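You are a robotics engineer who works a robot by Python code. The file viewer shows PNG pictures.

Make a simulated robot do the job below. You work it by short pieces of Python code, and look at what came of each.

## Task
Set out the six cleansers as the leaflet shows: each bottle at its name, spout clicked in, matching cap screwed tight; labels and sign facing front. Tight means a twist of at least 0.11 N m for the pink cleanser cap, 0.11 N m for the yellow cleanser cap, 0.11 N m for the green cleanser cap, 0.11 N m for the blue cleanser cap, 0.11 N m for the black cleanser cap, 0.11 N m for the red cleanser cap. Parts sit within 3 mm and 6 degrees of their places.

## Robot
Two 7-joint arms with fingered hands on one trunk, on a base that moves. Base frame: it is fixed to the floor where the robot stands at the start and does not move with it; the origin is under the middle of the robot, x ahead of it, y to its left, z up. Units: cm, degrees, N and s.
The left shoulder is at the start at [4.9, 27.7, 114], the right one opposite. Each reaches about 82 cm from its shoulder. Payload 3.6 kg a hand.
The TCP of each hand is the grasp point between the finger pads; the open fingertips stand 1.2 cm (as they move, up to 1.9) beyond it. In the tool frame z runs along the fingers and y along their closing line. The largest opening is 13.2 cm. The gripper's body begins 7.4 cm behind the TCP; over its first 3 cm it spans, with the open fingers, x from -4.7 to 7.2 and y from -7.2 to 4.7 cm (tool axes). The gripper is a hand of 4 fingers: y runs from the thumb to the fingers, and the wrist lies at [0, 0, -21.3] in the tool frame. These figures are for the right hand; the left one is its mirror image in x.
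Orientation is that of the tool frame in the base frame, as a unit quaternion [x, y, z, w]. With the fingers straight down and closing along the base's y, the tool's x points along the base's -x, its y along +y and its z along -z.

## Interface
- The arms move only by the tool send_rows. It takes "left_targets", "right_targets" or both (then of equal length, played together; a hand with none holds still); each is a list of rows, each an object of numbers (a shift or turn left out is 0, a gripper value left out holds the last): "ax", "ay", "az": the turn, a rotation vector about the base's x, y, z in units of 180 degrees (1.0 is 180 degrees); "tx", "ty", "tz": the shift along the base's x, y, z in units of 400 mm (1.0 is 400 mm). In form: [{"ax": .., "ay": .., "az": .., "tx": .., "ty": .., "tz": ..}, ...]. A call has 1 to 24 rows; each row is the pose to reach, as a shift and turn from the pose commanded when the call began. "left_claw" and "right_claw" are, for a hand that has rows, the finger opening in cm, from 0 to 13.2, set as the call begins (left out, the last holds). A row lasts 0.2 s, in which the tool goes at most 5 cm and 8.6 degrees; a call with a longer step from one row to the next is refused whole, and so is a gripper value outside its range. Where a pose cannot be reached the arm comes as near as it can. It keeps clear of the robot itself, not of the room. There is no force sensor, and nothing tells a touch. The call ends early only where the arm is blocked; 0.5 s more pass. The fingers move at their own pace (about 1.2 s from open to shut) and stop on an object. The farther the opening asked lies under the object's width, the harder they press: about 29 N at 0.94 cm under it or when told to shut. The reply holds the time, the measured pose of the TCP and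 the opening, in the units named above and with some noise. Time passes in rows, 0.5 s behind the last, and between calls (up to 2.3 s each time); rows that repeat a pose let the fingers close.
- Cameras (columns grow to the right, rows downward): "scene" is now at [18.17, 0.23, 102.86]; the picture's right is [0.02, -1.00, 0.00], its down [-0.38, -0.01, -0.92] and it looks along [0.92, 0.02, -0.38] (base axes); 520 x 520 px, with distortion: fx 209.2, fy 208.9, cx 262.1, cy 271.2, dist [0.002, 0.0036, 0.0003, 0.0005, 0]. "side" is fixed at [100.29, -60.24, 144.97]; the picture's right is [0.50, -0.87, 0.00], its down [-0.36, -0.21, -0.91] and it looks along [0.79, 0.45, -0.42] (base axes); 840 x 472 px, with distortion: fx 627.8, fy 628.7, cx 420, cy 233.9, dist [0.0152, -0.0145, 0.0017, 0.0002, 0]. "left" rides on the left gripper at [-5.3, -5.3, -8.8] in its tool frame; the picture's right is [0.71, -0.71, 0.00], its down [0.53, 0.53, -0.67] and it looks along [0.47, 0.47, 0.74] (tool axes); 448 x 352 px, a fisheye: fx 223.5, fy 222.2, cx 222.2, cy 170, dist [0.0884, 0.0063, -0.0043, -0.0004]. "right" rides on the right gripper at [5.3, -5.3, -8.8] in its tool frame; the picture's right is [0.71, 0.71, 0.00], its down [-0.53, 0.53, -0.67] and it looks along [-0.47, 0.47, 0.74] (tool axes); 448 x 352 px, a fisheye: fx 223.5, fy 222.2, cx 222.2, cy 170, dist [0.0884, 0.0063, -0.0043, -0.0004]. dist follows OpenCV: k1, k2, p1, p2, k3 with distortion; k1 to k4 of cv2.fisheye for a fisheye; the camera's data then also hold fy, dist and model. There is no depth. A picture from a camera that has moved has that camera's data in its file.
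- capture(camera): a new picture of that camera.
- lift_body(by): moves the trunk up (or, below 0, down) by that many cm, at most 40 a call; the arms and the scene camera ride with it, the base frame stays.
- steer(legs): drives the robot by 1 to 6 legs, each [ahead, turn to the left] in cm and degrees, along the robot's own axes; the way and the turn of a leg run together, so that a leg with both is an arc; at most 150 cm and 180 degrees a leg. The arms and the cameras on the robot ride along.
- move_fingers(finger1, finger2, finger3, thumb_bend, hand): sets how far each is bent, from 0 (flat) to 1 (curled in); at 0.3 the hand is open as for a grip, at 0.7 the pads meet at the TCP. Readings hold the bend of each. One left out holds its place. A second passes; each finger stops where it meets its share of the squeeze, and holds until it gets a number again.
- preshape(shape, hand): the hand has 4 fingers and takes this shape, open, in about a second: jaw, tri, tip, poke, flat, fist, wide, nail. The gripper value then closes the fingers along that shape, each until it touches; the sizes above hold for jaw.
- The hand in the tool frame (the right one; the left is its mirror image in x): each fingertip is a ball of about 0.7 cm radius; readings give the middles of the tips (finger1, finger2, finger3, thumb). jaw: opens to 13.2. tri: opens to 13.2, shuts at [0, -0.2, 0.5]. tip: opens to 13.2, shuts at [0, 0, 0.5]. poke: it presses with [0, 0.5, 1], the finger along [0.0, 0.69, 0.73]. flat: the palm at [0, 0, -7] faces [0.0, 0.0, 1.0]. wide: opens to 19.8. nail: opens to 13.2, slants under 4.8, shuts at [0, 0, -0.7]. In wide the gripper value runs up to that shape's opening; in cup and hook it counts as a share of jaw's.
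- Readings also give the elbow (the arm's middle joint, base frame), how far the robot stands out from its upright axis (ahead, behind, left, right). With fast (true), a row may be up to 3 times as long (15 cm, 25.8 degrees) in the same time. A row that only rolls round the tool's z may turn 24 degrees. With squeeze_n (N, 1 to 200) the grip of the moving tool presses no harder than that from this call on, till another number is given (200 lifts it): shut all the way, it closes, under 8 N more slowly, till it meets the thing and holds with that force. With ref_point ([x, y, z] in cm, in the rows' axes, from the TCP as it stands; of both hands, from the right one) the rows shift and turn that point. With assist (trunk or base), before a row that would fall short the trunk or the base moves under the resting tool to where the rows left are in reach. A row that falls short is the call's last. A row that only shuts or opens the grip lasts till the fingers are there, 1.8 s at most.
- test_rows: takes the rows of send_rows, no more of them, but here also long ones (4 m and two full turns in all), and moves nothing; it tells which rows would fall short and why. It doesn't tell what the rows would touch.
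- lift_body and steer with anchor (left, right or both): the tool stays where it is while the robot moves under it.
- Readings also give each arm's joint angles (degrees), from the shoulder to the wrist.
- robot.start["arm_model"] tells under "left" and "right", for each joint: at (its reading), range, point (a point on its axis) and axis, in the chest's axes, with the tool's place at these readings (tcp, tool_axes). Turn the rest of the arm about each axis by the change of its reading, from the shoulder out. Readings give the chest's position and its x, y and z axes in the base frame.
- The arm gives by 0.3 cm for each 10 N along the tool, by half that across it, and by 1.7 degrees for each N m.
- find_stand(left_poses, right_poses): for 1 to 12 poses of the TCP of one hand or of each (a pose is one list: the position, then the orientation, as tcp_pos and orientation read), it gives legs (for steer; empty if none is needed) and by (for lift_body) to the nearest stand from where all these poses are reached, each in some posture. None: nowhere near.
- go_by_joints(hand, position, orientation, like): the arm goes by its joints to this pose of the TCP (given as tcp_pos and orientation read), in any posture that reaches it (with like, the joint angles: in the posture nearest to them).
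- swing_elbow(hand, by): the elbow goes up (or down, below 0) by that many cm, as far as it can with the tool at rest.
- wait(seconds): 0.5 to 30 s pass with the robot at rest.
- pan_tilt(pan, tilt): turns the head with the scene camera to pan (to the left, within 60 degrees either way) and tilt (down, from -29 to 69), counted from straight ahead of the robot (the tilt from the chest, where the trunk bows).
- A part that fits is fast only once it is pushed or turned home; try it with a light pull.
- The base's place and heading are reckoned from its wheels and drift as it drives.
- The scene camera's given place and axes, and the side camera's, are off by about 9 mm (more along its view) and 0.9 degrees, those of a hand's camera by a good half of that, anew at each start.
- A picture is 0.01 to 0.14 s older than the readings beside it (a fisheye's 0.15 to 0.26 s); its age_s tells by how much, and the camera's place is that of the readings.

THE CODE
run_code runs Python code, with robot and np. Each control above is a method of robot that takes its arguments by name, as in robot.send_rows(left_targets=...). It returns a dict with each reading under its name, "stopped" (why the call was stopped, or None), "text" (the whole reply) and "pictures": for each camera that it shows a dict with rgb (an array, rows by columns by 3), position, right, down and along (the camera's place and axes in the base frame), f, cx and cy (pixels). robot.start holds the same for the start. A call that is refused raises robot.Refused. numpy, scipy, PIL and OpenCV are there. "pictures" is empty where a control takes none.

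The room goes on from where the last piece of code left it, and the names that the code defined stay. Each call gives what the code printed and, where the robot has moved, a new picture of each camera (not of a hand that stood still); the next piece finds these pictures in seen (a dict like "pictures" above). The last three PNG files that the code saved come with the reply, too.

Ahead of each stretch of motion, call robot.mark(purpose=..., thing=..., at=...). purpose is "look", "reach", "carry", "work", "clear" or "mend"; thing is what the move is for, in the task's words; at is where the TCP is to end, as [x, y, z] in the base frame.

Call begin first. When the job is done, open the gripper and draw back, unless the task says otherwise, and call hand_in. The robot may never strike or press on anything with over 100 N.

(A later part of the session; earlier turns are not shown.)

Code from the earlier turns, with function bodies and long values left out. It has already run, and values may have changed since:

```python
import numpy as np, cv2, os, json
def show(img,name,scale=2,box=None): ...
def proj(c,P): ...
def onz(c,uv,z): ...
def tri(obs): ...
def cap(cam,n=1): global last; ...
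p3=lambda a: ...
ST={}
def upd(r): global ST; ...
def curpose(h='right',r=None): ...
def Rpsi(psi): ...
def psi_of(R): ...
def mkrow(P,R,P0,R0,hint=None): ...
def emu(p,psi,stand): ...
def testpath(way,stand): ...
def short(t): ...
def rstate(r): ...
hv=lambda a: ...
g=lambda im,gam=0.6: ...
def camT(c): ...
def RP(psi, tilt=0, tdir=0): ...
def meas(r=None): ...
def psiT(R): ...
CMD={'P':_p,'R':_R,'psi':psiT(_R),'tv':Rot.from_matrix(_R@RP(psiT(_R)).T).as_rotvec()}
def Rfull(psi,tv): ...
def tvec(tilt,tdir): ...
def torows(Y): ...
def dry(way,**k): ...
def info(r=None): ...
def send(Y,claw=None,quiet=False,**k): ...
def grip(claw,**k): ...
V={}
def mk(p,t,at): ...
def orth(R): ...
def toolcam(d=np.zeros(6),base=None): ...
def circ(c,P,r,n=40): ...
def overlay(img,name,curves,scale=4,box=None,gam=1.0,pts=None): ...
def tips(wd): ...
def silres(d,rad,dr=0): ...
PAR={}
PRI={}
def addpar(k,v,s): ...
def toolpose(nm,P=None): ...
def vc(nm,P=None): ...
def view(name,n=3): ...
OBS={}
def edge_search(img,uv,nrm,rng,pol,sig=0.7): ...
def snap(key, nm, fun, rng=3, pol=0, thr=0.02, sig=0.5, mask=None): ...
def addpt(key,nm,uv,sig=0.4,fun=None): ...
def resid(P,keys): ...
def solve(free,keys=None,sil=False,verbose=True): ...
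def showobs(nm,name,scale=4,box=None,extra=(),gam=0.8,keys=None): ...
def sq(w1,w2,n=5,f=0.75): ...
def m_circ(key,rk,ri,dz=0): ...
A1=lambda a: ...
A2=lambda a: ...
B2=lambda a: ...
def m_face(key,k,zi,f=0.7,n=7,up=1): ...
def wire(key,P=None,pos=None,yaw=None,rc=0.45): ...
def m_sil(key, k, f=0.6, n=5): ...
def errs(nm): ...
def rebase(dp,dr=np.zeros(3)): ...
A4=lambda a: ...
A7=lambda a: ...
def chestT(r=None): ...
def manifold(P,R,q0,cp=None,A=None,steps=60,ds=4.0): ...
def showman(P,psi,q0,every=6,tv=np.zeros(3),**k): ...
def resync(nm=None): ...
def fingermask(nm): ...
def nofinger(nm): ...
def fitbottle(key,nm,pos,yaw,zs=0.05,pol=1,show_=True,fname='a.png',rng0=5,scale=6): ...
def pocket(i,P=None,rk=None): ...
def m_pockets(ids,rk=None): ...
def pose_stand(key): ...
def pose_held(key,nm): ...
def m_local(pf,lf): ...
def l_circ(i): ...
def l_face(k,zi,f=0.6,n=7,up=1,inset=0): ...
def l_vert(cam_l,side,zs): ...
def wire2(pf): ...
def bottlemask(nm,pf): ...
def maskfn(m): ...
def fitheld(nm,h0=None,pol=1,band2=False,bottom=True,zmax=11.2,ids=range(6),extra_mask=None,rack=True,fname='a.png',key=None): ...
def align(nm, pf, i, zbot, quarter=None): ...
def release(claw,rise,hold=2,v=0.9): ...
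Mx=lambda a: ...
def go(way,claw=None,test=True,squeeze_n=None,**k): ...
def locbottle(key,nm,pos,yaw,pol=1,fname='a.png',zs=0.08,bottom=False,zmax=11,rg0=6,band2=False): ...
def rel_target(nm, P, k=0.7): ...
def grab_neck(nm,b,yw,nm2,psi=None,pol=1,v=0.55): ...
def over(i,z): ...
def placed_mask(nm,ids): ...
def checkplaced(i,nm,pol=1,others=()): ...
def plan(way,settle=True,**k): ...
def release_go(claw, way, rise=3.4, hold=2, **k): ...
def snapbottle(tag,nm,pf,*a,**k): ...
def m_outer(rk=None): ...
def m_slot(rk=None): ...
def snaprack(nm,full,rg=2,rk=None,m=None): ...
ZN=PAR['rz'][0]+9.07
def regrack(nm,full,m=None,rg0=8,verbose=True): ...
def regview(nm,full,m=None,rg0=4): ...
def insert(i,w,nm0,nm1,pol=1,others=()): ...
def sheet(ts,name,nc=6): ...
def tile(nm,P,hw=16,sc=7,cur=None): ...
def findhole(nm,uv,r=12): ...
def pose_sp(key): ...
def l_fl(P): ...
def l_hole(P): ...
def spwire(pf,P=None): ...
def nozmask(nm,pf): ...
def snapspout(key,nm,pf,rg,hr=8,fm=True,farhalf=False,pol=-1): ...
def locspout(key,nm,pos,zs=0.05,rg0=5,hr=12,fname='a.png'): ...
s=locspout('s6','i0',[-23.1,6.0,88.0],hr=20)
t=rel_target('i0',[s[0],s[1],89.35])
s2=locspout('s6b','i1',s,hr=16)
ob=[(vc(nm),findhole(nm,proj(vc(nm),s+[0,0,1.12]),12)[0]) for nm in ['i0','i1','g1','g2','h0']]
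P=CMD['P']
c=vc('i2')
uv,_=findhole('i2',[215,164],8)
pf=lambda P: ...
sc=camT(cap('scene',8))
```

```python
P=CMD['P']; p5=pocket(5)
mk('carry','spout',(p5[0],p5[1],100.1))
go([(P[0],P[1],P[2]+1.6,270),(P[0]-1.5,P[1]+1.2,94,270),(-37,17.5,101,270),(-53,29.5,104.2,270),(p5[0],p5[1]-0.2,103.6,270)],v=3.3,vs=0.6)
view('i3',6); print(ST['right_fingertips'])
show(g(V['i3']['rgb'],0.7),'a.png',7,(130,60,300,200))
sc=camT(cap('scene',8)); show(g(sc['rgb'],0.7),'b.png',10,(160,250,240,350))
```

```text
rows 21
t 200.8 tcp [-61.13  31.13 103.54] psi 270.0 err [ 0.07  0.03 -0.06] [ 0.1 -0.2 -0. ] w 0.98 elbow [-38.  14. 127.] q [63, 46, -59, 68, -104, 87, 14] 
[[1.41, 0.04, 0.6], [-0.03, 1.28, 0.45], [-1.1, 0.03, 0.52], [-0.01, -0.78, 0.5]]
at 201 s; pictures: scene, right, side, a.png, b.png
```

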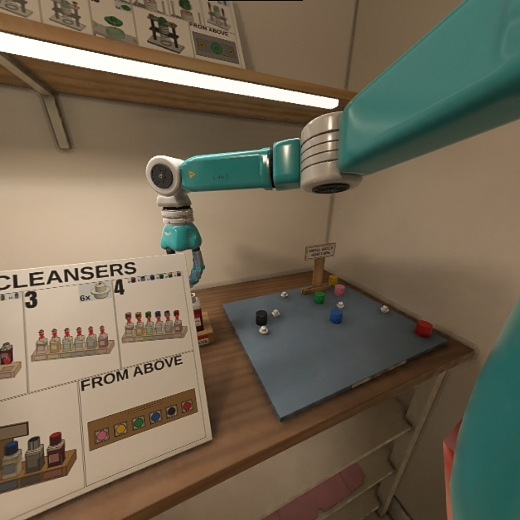

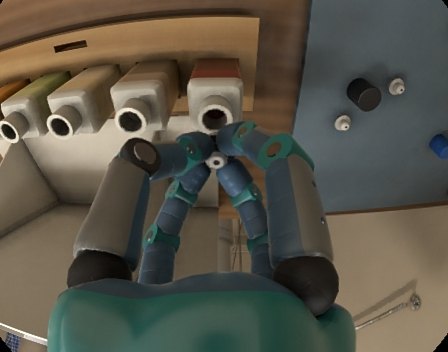

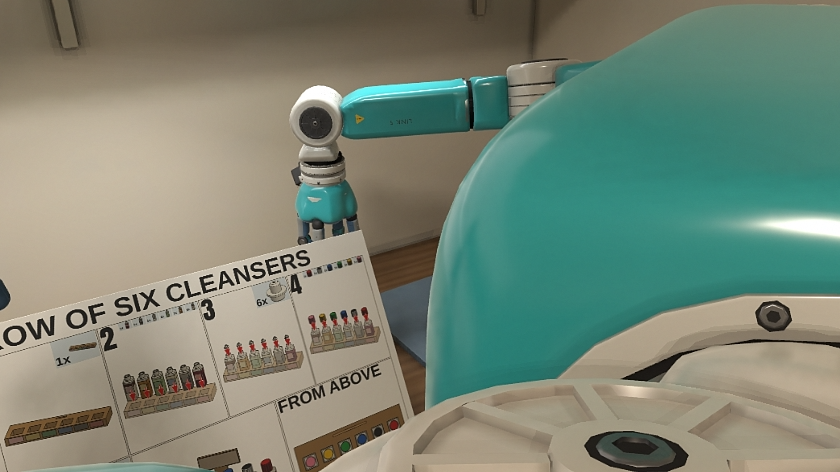

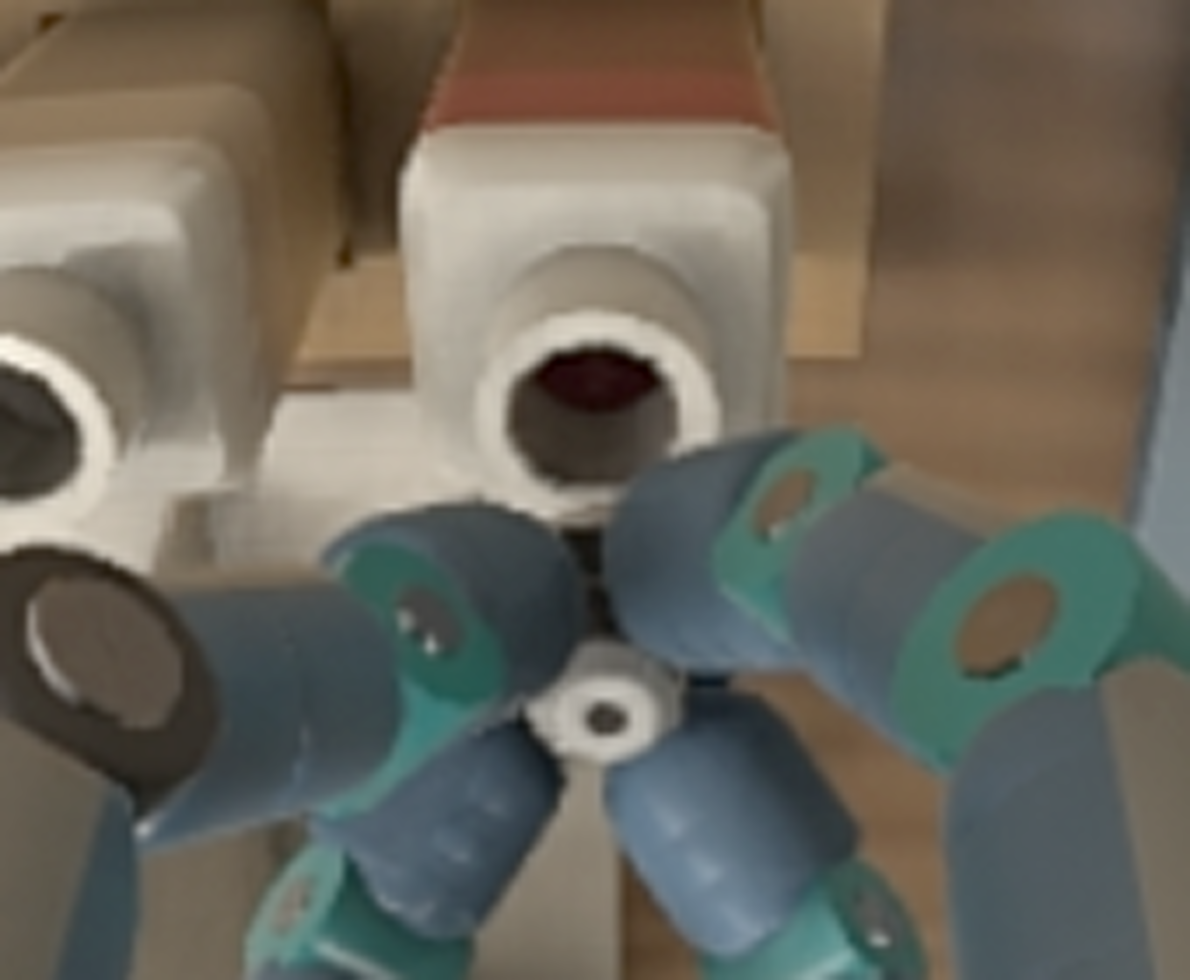

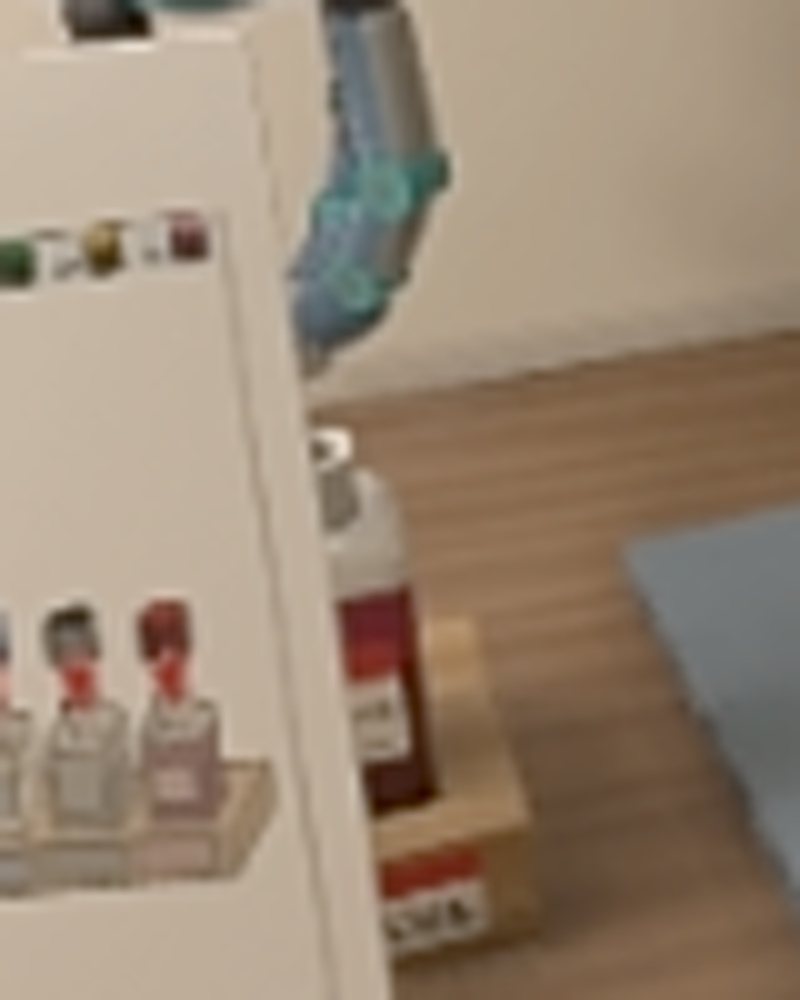

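```python
for i in range(6): addpar('N%d'%i,[0,0,0],[.06,.06,.04])
def neck(i,P=None):
    P=P or PAR; return np.r_[pocket(i,P)[:2],ZN]+P['N%d'%i]
def pose_neck(i): return lambda P:(neck(i,P),np.eye(3))
SPIN=set(); CAPON=set()
def snapnecks(nm,rg,m=None,ids=range(6)):
    mf=maskfn(fingermask(nm)|(0 if m is None else m))
    for i in ids:
        if i in SPIN or i in CAPON: continue
        snap('n%d'%i,nm,m_local(pose_neck(i),l_circ(0)),rg,+1,thr=0.06,mask=mf,sig=0.6)
def regall(nm,free_necks=False,m=None,rg0=5,fname='a.png',box=(0,0,300,200),sc=4):
    PRI['v_'+nm][1][:]=[.2,.2,.15,.15,.15,.2]
    for rg in (rg0,2.5,1.5):
        snaprack(nm,range(6),rg,m=m); snapnecks(nm,rg,m); ks=[k for k in OBS if k[0]==nm and (k[1] in('outer','slot') or k[1][0]=='n')]
        solve(['v_'+nm]+(['N%d'%i for i in range(6)] if free_necks else []),ks,verbose=False)
    print(nm,'view',PAR['v_'+nm],[(k[1],len(r),round(float(np.sqrt(np.mean(r**2)))*OBS[k][4],1)) for k,r in zip(ks,resid(PAR,ks)) if len(r)])
    if free_necks: print([PAR['N%d'%i].round(2).tolist() for i in range(6)])
    if fname: showobs(nm,fname,sc,box)
regall('i3',True)
def heldhole(nm,guess=(213,162),dz=-0.13):
    c=vc(nm); uv,_=findhole(nm,guess,9); p,R=toolpose(nm); h=onz(c,uv,p[2]+dz)-p; print('hole',uv,'rel tcp',h); return h
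h=heldhole('i3'); p,R=toolpose('i3'); print('neck-tcp',neck(5)-p)
c=vc('i3'); print('rim',onz(c,[213,133.2],p[2]-1.25)-p-[0,1.15,0])
print(chestT())
```

```text
i3 view [-0.13  0.22  0.01  0.03  0.02  0.08] [('outer', 19, 0.1), ('slot', 12, 0.2), ('n2', 20, 0.3), ('n3', 17, 0.3), ('n4', 10, 0.2), ('n5', 20, 0.3)]
[[0.0, 0.0, 0.0], [0.0, -0.0, 0.0], [-0.05, 0.02, 0.02], [-0.03, -0.04, 0.02], [0.04, 0.01, -0.01], [-0.0, 0.02, -0.01]]
hole [216.29 162.39] rel tcp [ 0.27 -0.07 -0.13]
neck-tcp [ 0.06  0.1  -4.64]
rim [ 0.1  -0.05 -1.25]
(array([-63.26, -32.9 , 133.39]), array([[-0.46, -0.89, -0.  ],
       [ 0.89, -0.46,  0.  ],
       [-0.  ,  0.  ,  1.  ]]))
at 201 s; pictures: a.png
```

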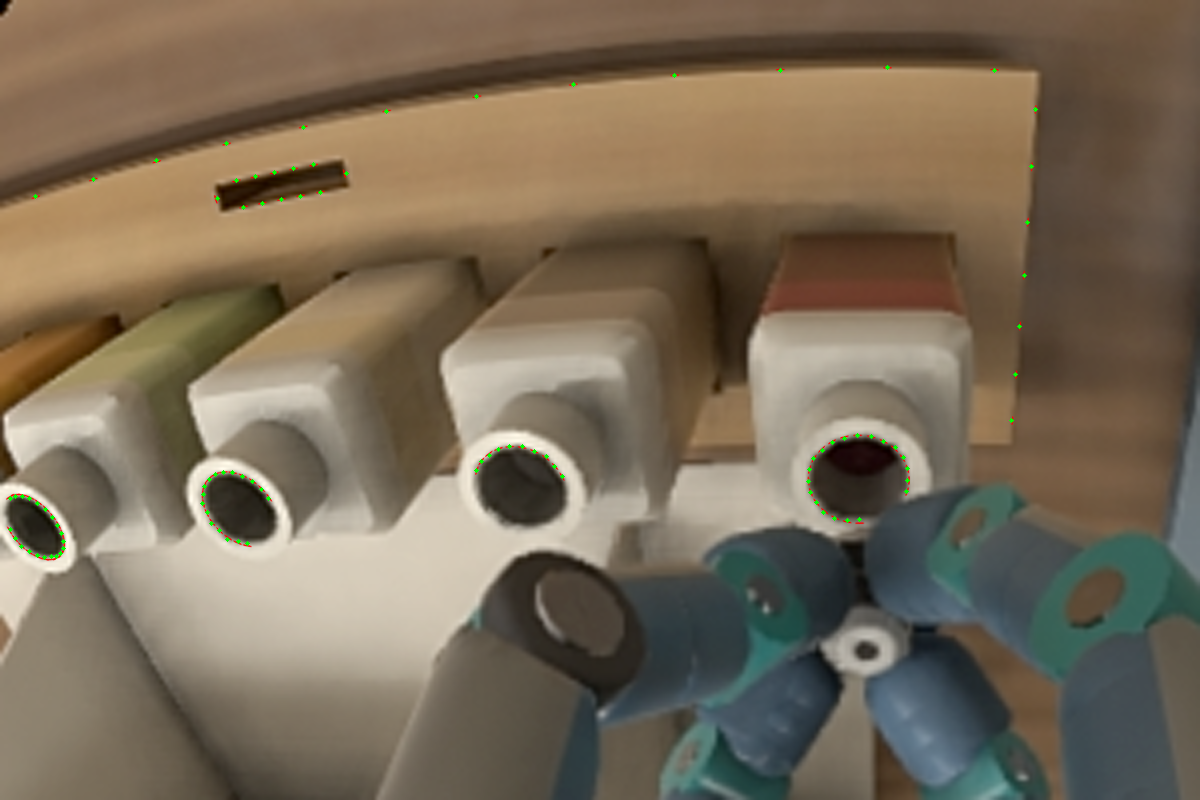

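```python
hs=np.array([0.26,-0.06])
def tgt(nm,i,hs,dz):
    p,R=toolpose(nm); return V[nm]['cmd']['P']+(neck(i)+[-hs[0],-hs[1],dz]-p)
t=tgt('i3',5,hs,2.4); print(t)
go([(t[0],t[1],t[2]+0.8,270),(t[0],t[1],t[2],270)],v=0.6,w=2)
view('i4',4); regall('i4',fname='a.png'); h=heldhole('i4'); p,R=toolpose('i4'); print('neck-tcp',neck(5)-p)
sc=camT(cap('scene',8)); show(g(sc['rgb'],0.7),'b.png',14,(175,270,225,320))
```

```text
[-61.4   31.25 101.36]
rows 6
t 202.1 tcp [-61.08  31.24 101.22] psi 270.0 err [ 0.32 -0.02 -0.14] [ 0.1 -0.2 -0. ] w 0.98 elbow [-39.  13. 126.] q [62, 45, -60, 65, -104, 84, 12] 
i4 view [ 0.11  0.29  0.17  0.    0.06 -0.02] [('outer', 18, 0.2), ('slot', 12, 0.2), ('n3', 24, 0.4), ('n5', 5, 0.3)]
hole [216.31 162.41] rel tcp [ 0.27 -0.07 -0.13]
neck-tcp [ 0.07 -0.02 -2.55]
at 202 s; pictures: scene, right, side, a.png, b.png
```

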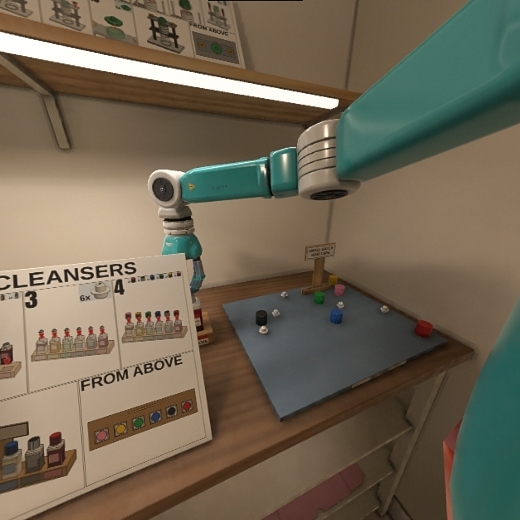

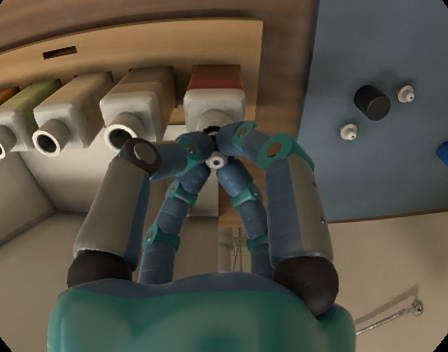

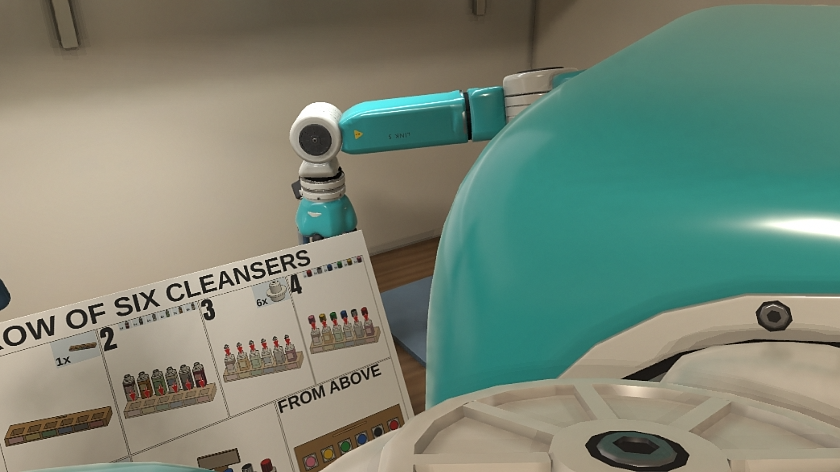

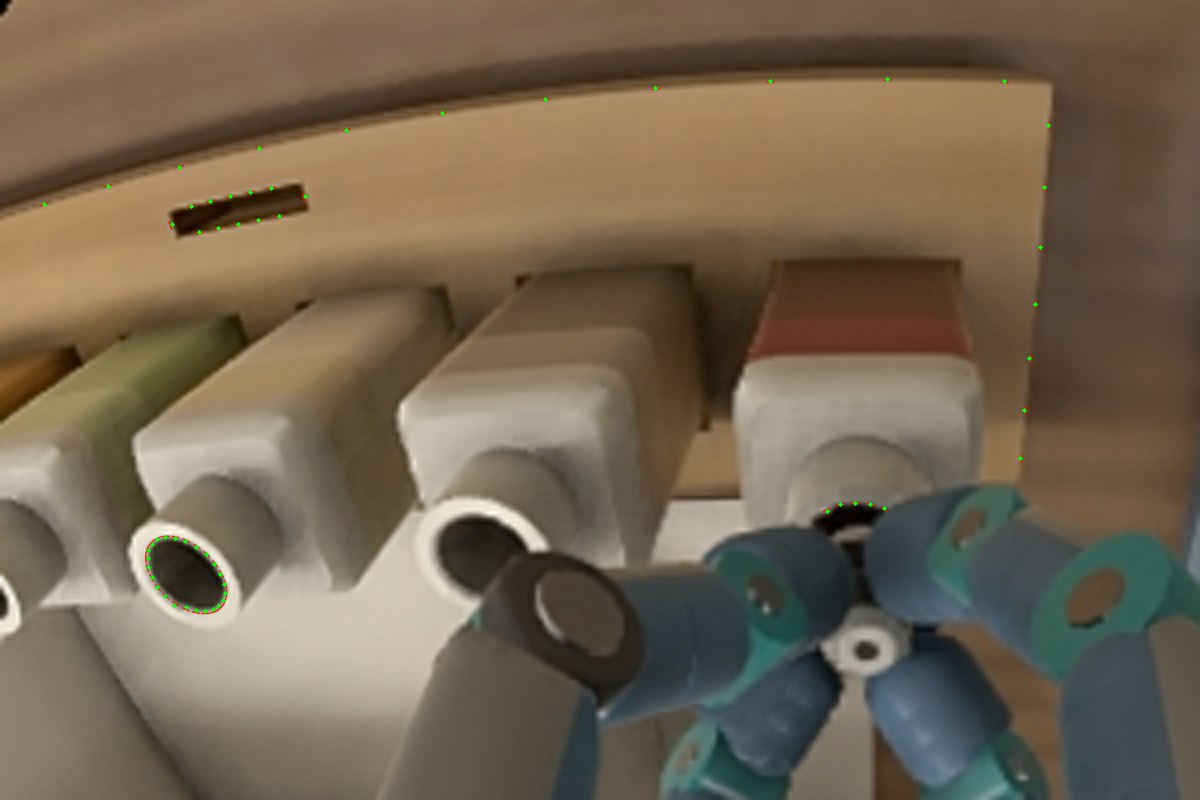

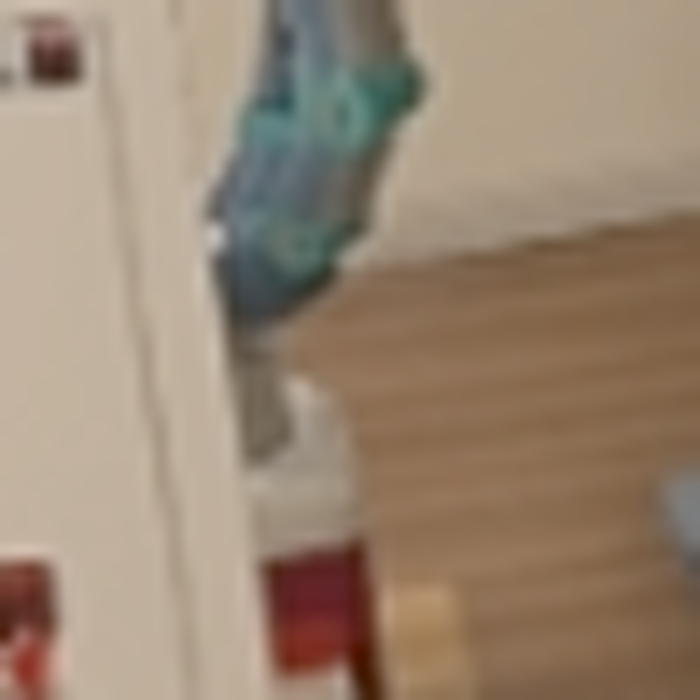

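```python
t=tgt('i4',5,hs,2.25); print(t)
go([(t[0],t[1],t[2],270)],v=0.3,w=2,nmin=2)
view('i5',4); regall('i5',fname=None); h=heldhole('i5'); p,R=toolpose('i5'); print('neck-tcp',neck(5)-p)
show(g(V['i5']['rgb'],0.6),'a.png',10,(165,85,265,185))
```

```text
[-61.59  31.29 101.06]
rows 3
t 202.9 tcp [-61.47  31.27 100.95] psi 270.0 err [ 0.11 -0.02 -0.11] [ 0.1 -0.2 -0. ] w 0.98 elbow [-39.  13. 126.] q [62, 44, -60, 64, -105, 84, 12] 
i5 view [-0.07  0.19  0.08  0.03  0.11 -0.05] [('outer', 18, 0.1), ('slot', 12, 0.2), ('n3', 24, 0.3), ('n5', 2, 0.1)]
hole [216.36 162.42] rel tcp [ 0.28 -0.07 -0.13]
neck-tcp [ 0.29 -0.03 -2.16]
at 203 s; pictures: scene, side, a.png
```

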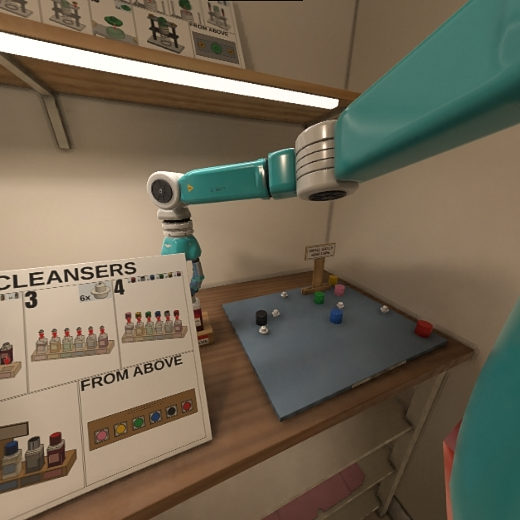

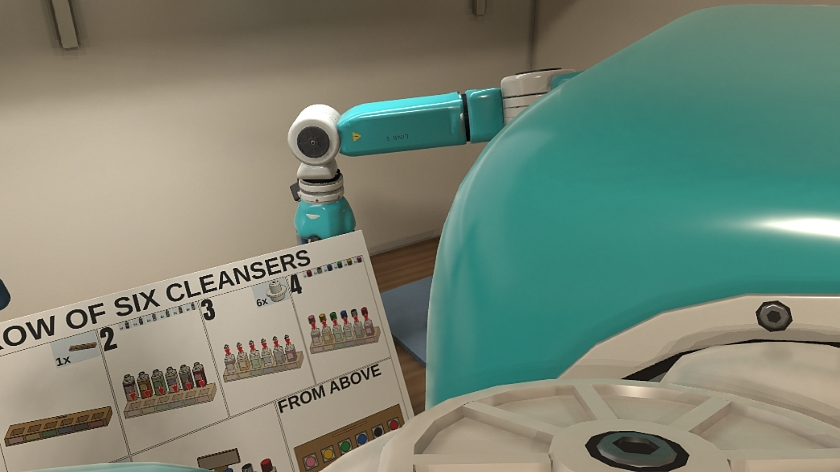

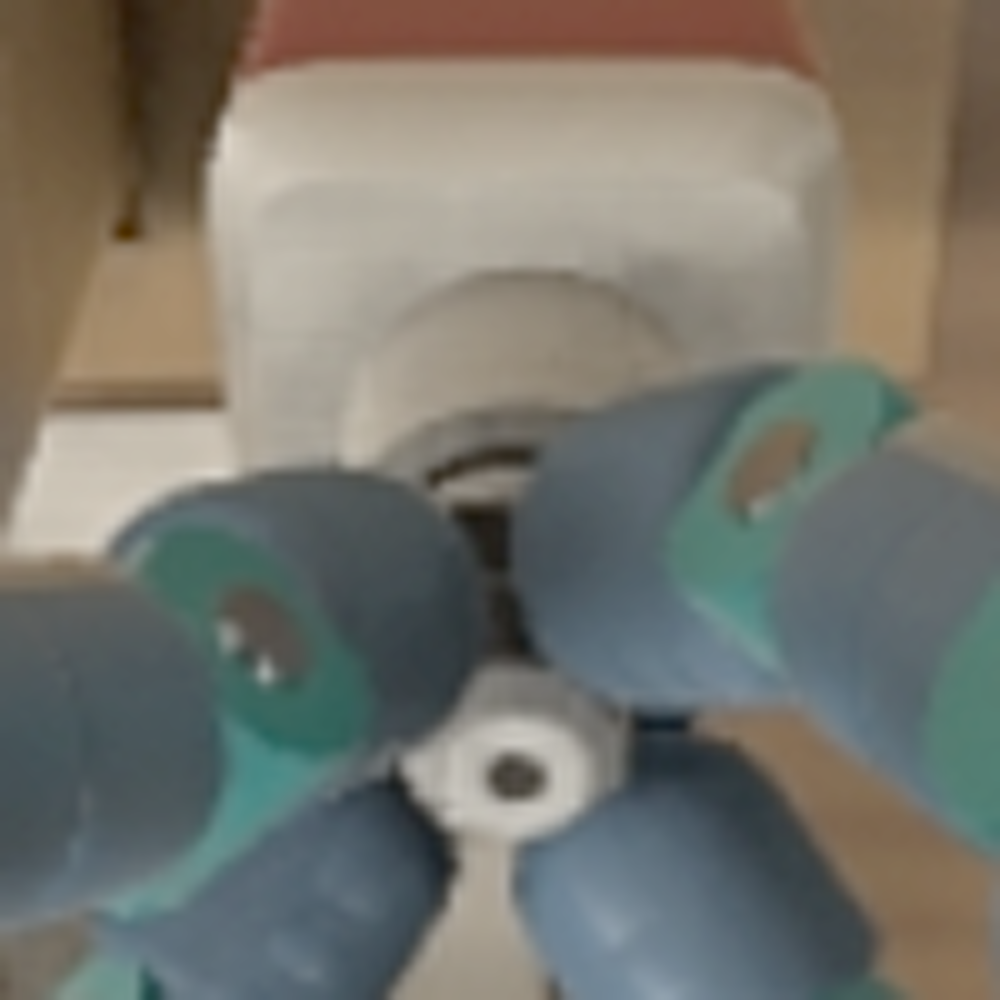

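```python
P=CMD['P'].copy(); mk('work','spout',(P[0],P[1],P[2]-1.0))
go([(P[0]+0.02,P[1],P[2]-0.85,270)],v=0.25,w=2)
view('i6',4); regall('i6',fname=None); h=heldhole('i6'); p,R=toolpose('i6'); print('neck-tcp',neck(5)-p, ST['right_fingertips'])
show(g(V['i6']['rgb'],0.6),'a.png',10,(165,85,265,185))
```

```text
rows 6
t 204.1 tcp [-61.38  31.34 100.35] psi 269.8 err [0.18 0.05 0.14] [ 0.3 -0.2 -0.2] w 0.98 elbow [-39.  13. 126.] q [62, 44, -60, 64, -105, 83, 12] 
i6 view [ 0.02  0.27 -0.11  0.04  0.12 -0.01] [('outer', 18, 0.1), ('slot', 12, 0.3), ('n3', 24, 0.4)]
hole [215.99 162.62] rel tcp [ 0.26 -0.09 -0.13]
neck-tcp [ 0.27 -0.11 -1.51] [[1.41, 0.04, 0.6], [-0.03, 1.28, 0.45], [-1.1, 0.03, 0.52], [-0.01, -0.78, 0.5]]
at 204 s; pictures: scene, right, side, a.png
```

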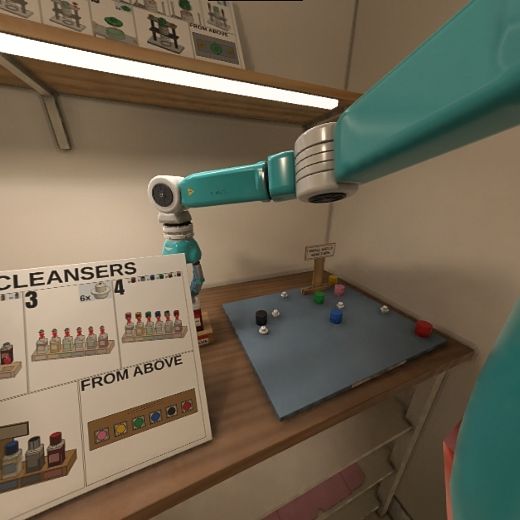

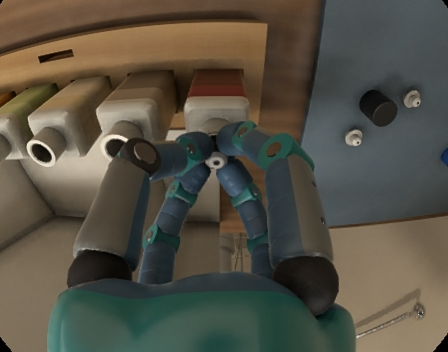

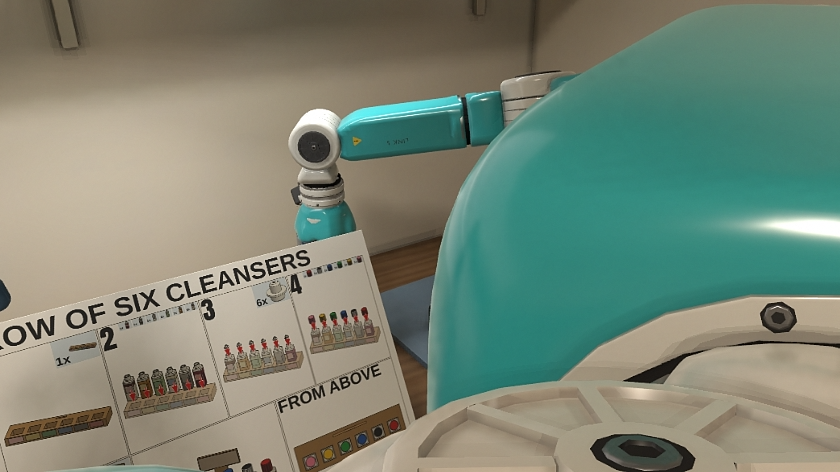

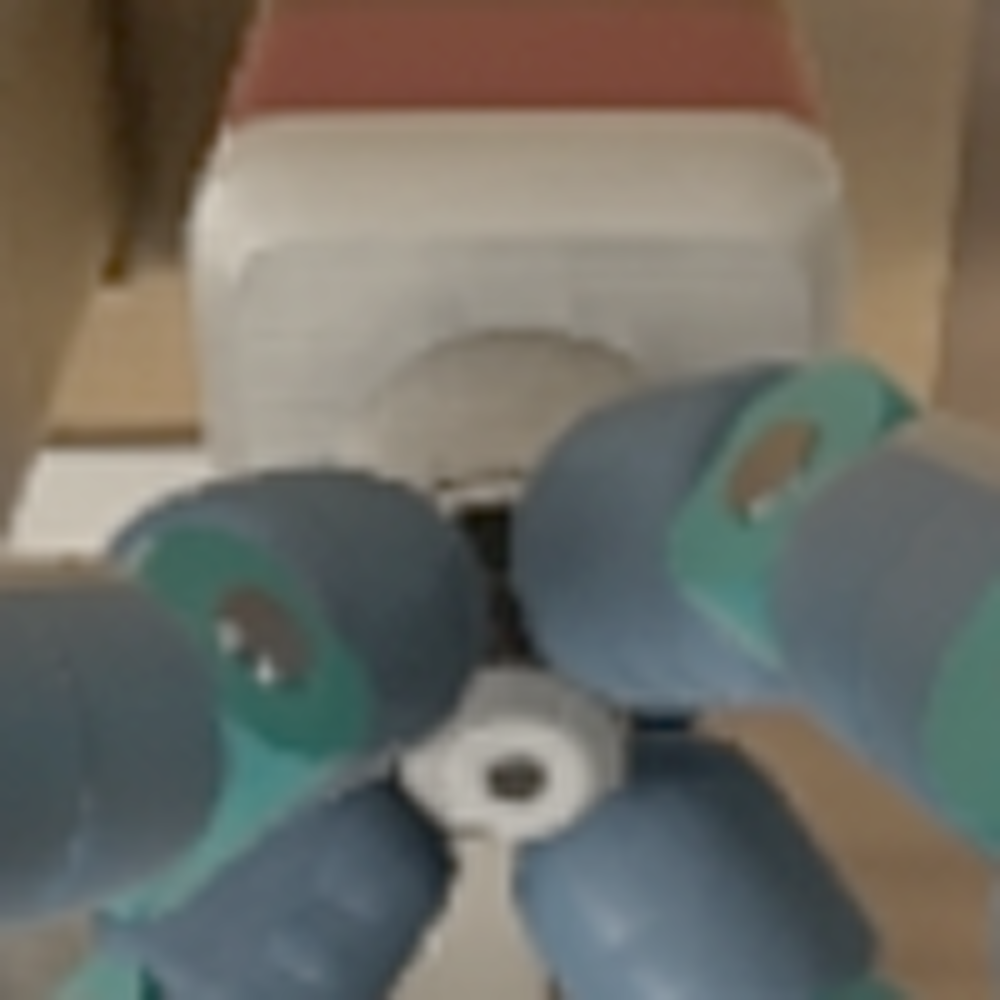

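```python
P=CMD['P'].copy()
go([(P[0],P[1],P[2]-0.65,270)],v=0.25,w=2)
view('i7',4); regall('i7',fname=None); h=heldhole('i7'); p,R=toolpose('i7'); print('neck-tcp',neck(5)-p, ST['right_fingertips'])
show(g(V['i7']['rgb'],0.6),'a.png',10,(165,85,265,185))
```

```text
rows 5
t 205.2 tcp [-61.39  31.35 100.34] psi 269.8 err [0.17 0.06 0.78] [ 0.4  0.  -0.2] w 0.99 elbow [-39.  13. 126.] q [62, 43, -60, 63, -105, 83, 12] 
i7 view [-0.05  0.21 -0.03 -0.    0.09 -0.05] [('outer', 18, 0.1), ('slot', 12, 0.3), ('n3', 24, 0.3)]
hole [215.97 162.9 ] rel tcp [ 0.26 -0.11 -0.13]
neck-tcp [ 0.29 -0.13 -1.48] [[1.39, 0.06, 0.52], [-0.03, 1.28, 0.45], [-1.1, 0.03, 0.52], [0.06, -0.78, 0.31]]
at 205 s; pictures: scene, side, a.png
```

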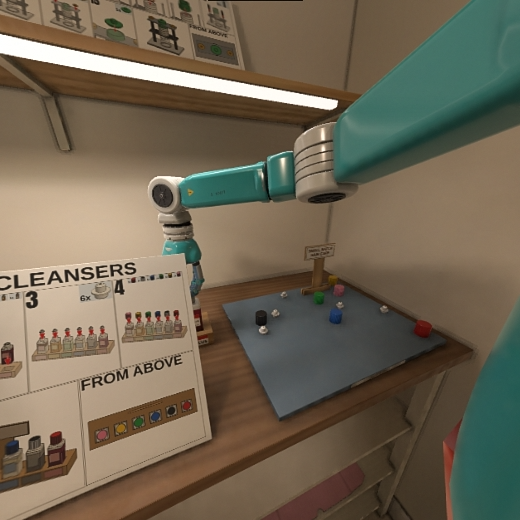

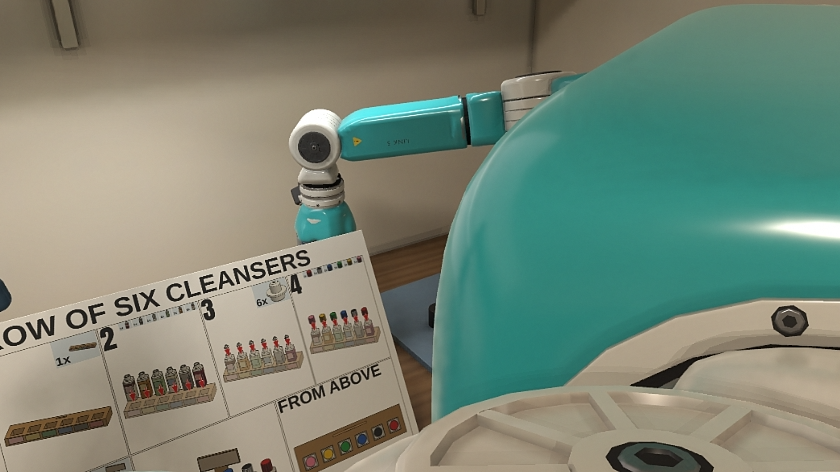

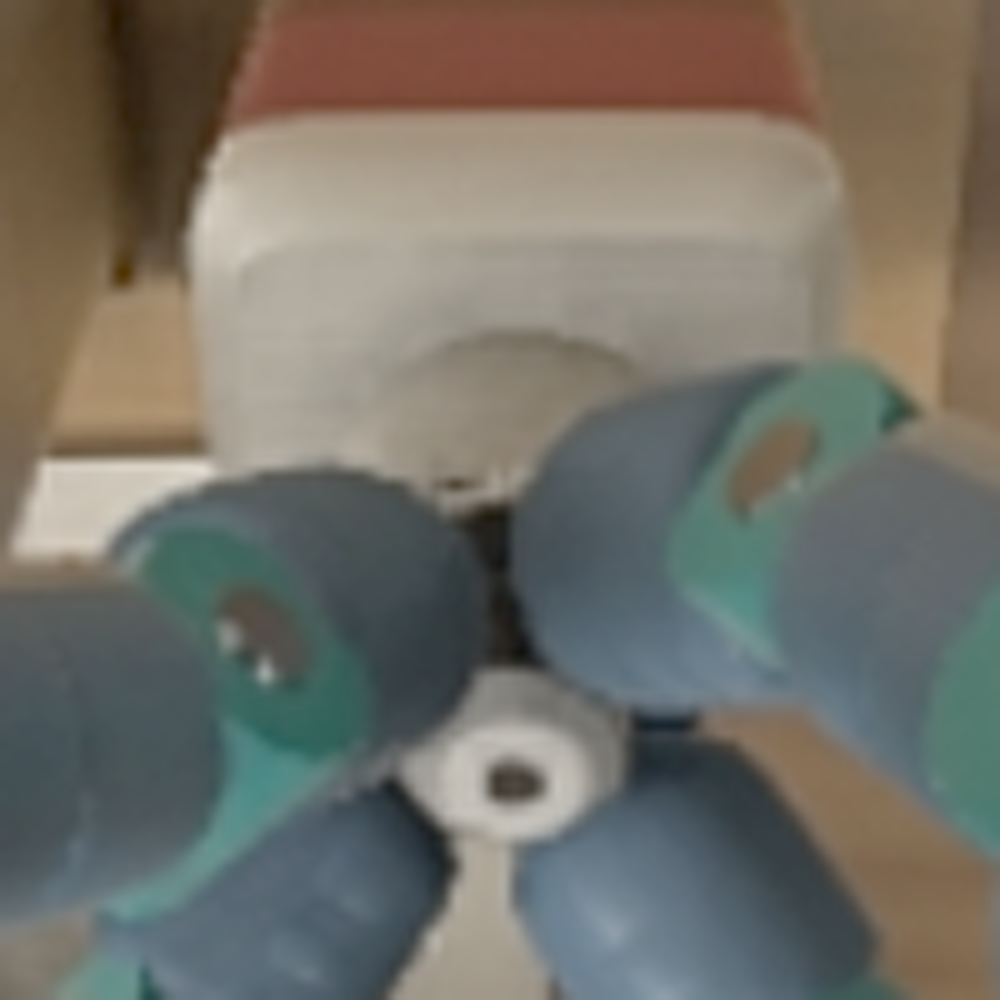

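```python
P=CMD['P'].copy()
go([(P[0],P[1],P[2]+1.45,270)],v=0.4,w=2)
view('i8',4); regall('i8',fname=None); h=heldhole('i8'); p,R=toolpose('i8'); print('neck-tcp',neck(5)-p, ST['right_fingertips'])
show(g(V['i8']['rgb'],0.6),'a.png',10,(165,85,265,185))
```

```text
rows 6
t 206.5 tcp [-61.45  31.33 100.94] psi 270.1 err [ 0.12  0.04 -0.07] [ 0.  -0.3  0.1] w 1.0 elbow [-39.  13. 126.] q [62, 44, -60, 64, -105, 84, 12] 
i8 view [ 0.06  0.24 -0.29  0.03  0.1   0.01] [('outer', 18, 0.1), ('slot', 12, 0.3), ('n3', 24, 0.4), ('n5', 1, 0.2)]
hole [212.66 167.99] rel tcp [ 0.07 -0.48 -0.13]
neck-tcp [ 0.27 -0.08 -1.7 ] [[1.42, -0.01, 0.6], [-0.03, 1.28, 0.45], [-1.1, 0.03, 0.52], [-0.05, -0.85, 0.54]]
at 207 s; pictures: scene, right, side, a.png
```

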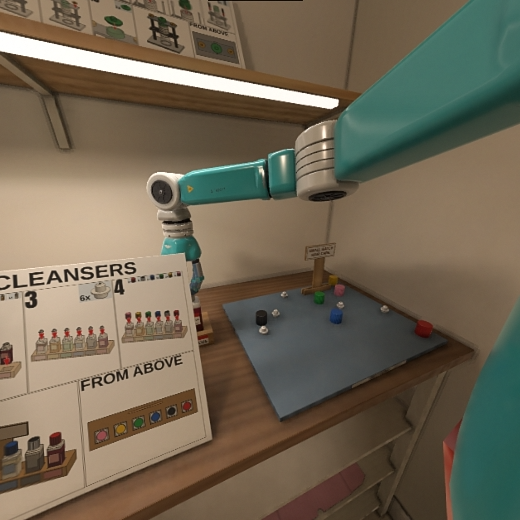

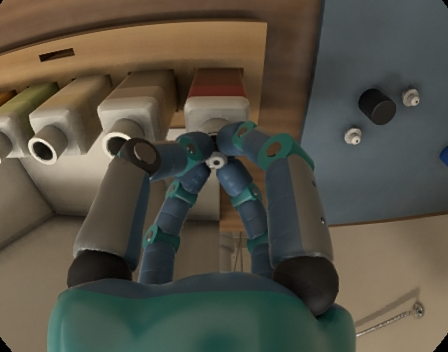

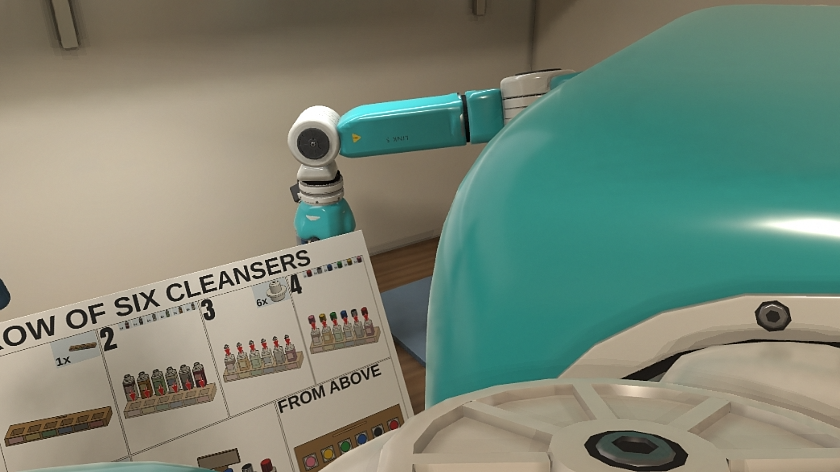

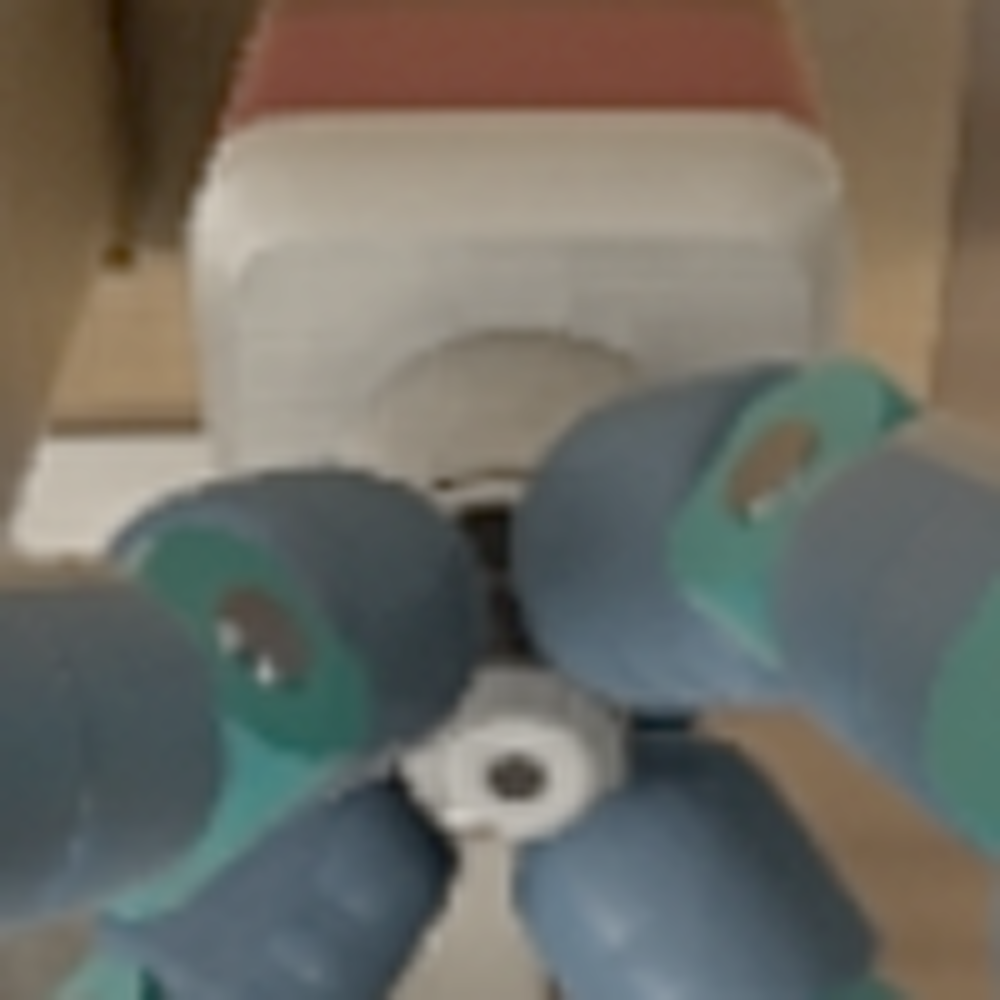

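```python
P=CMD['P'].copy()
go([(P[0],P[1],P[2]-0.65,270)],v=0.35,w=2,settle=False); SPIN.add(5)
mk('reach','spout',(-5.85,20.5,89.3))
release_go(4.2,[(-50,29.5,102.5,270),(-25,23.5,98,270),(-8.5,20.8,94,270),(-5.9,20.5,92.2,270)],v=3.4,rise=2.4)
view('j0'); s=locspout('s5','j0',[-5.85,20.5,88.03],hr=20)
```

```text
rows 2
t 207.3 tcp [-61.47  31.35 100.39] psi 270.1 err [0.1  0.06 0.03] [ 0.1 -0.2  0.1] w 1.0 elbow [-39.  14. 126.] q [62, 44, -61, 64, -105, 83, 12] 
rows 24
t 213.1 tcp [-5.85 20.63 92.08] psi 270.1 err [ 0.05  0.13 -0.12] [-0.  -0.2  0.1] w 4.1 elbow [-13.  -1. 131.] q [5, 90, -53, 61, -61, 49, -56] 
s5 [-6.13 20.44 88.06] [('s5.h', 2, 0.2), ('s5.f', 11, 0.4)]
at 213 s; pictures: scene, right, side, a.png
```

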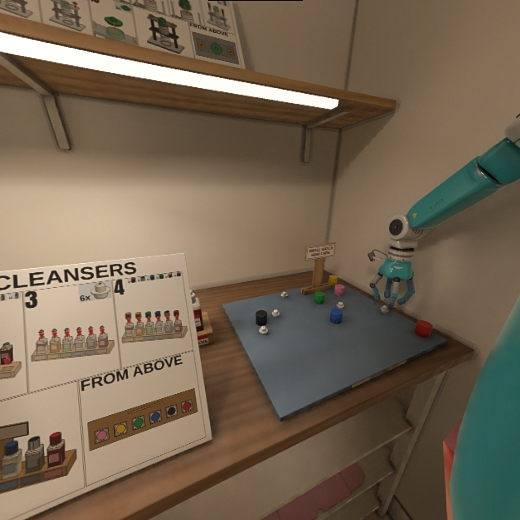

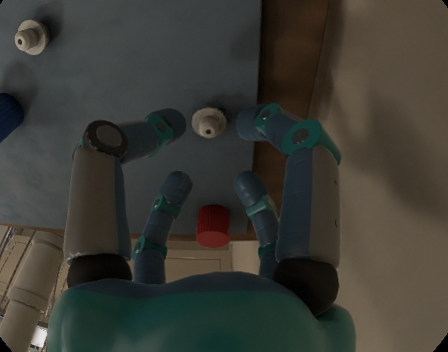

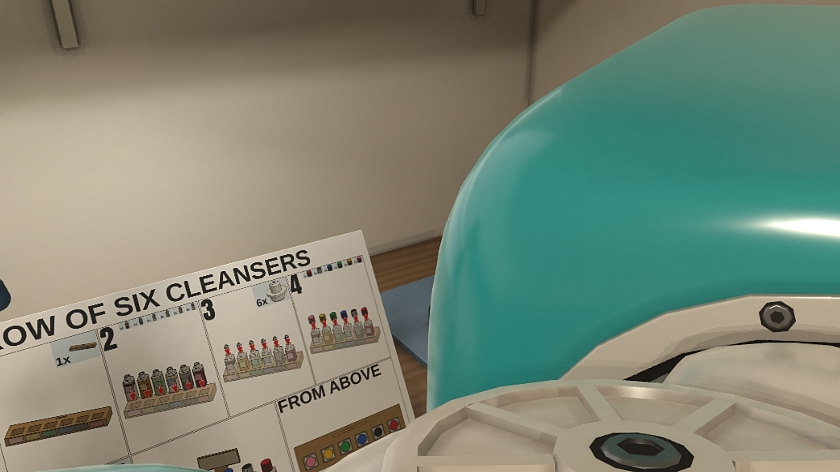

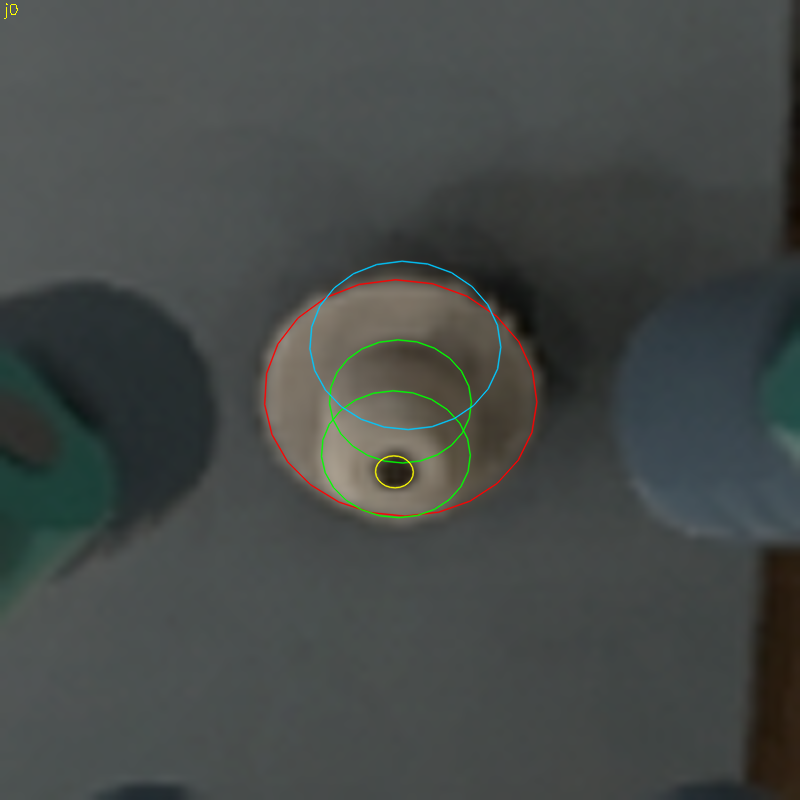

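```python
PAR['spd'][:]=[1.175,1.11,0.6,0.83,0.9]
def grab_spout(nm,s,nm1,nm2,tol=0.15):
    psi=CMD['psi']; tv=CMD['tv']
    t=rel_target(nm,[s[0],s[1],s[2]+1.3]); go([(t[0],t[1],t[2]+1.4,psi,tv),(t[0],t[1],t[2],psi,tv)],v=0.65,w=2)
    view(nm1); s2=locspout('stmp',nm1,s,hr=16,fname='b.png'); d=s2-toolpose(nm1)[0]+[0,0,1.28]; print('spout-tcp',d)
    if np.abs(d).max()>0.7: raise RuntimeError('off')
    if np.abs(d).max()>tol: send(np.array([np.r_[CMD['P']+d*[1.1,1.1,1],psi,tv]]))
    grip(0,squeeze_n=7); print(ST['right_fingertips'])
    view(nm2,5); show(g(V[nm2]['rgb'],0.55),'a.png',10,(165,105,265,195))
grab_spout('j0',s,'j1','j2')
```

```text
rows 7
t 214.9 tcp [-6.05 20.68 89.33] psi 270.1 err [ 0.13  0.08 -0.09] [ 0.  -0.3  0.1] w 4.1 elbow [-14.  -1. 129.] q [7, 85, -54, 56, -63, 49, -57] 
stmp [-6.18 20.61 88.06] [('stmp.h', 2, 0.1), ('stmp.f', 11, 0.2)]
spout-tcp [-0.06  0.11  0.09]
t 216.6 tcp [-5.96 20.72 89.59] psi 270.0 err [0.22 0.11 0.17] [ 0.  -0.3 -0. ] w 0.33 elbow [-13.  -1. 129.] q [7, 85, -54, 56, -63, 49, -57] 
[[1.31, 0.0, 0.63], [0.04, 1.54, 0.62], [-1.18, -0.01, 0.57], [-0.09, -0.77, 0.51]]
at 217 s; pictures: scene, right, side, b.png, a.png
```

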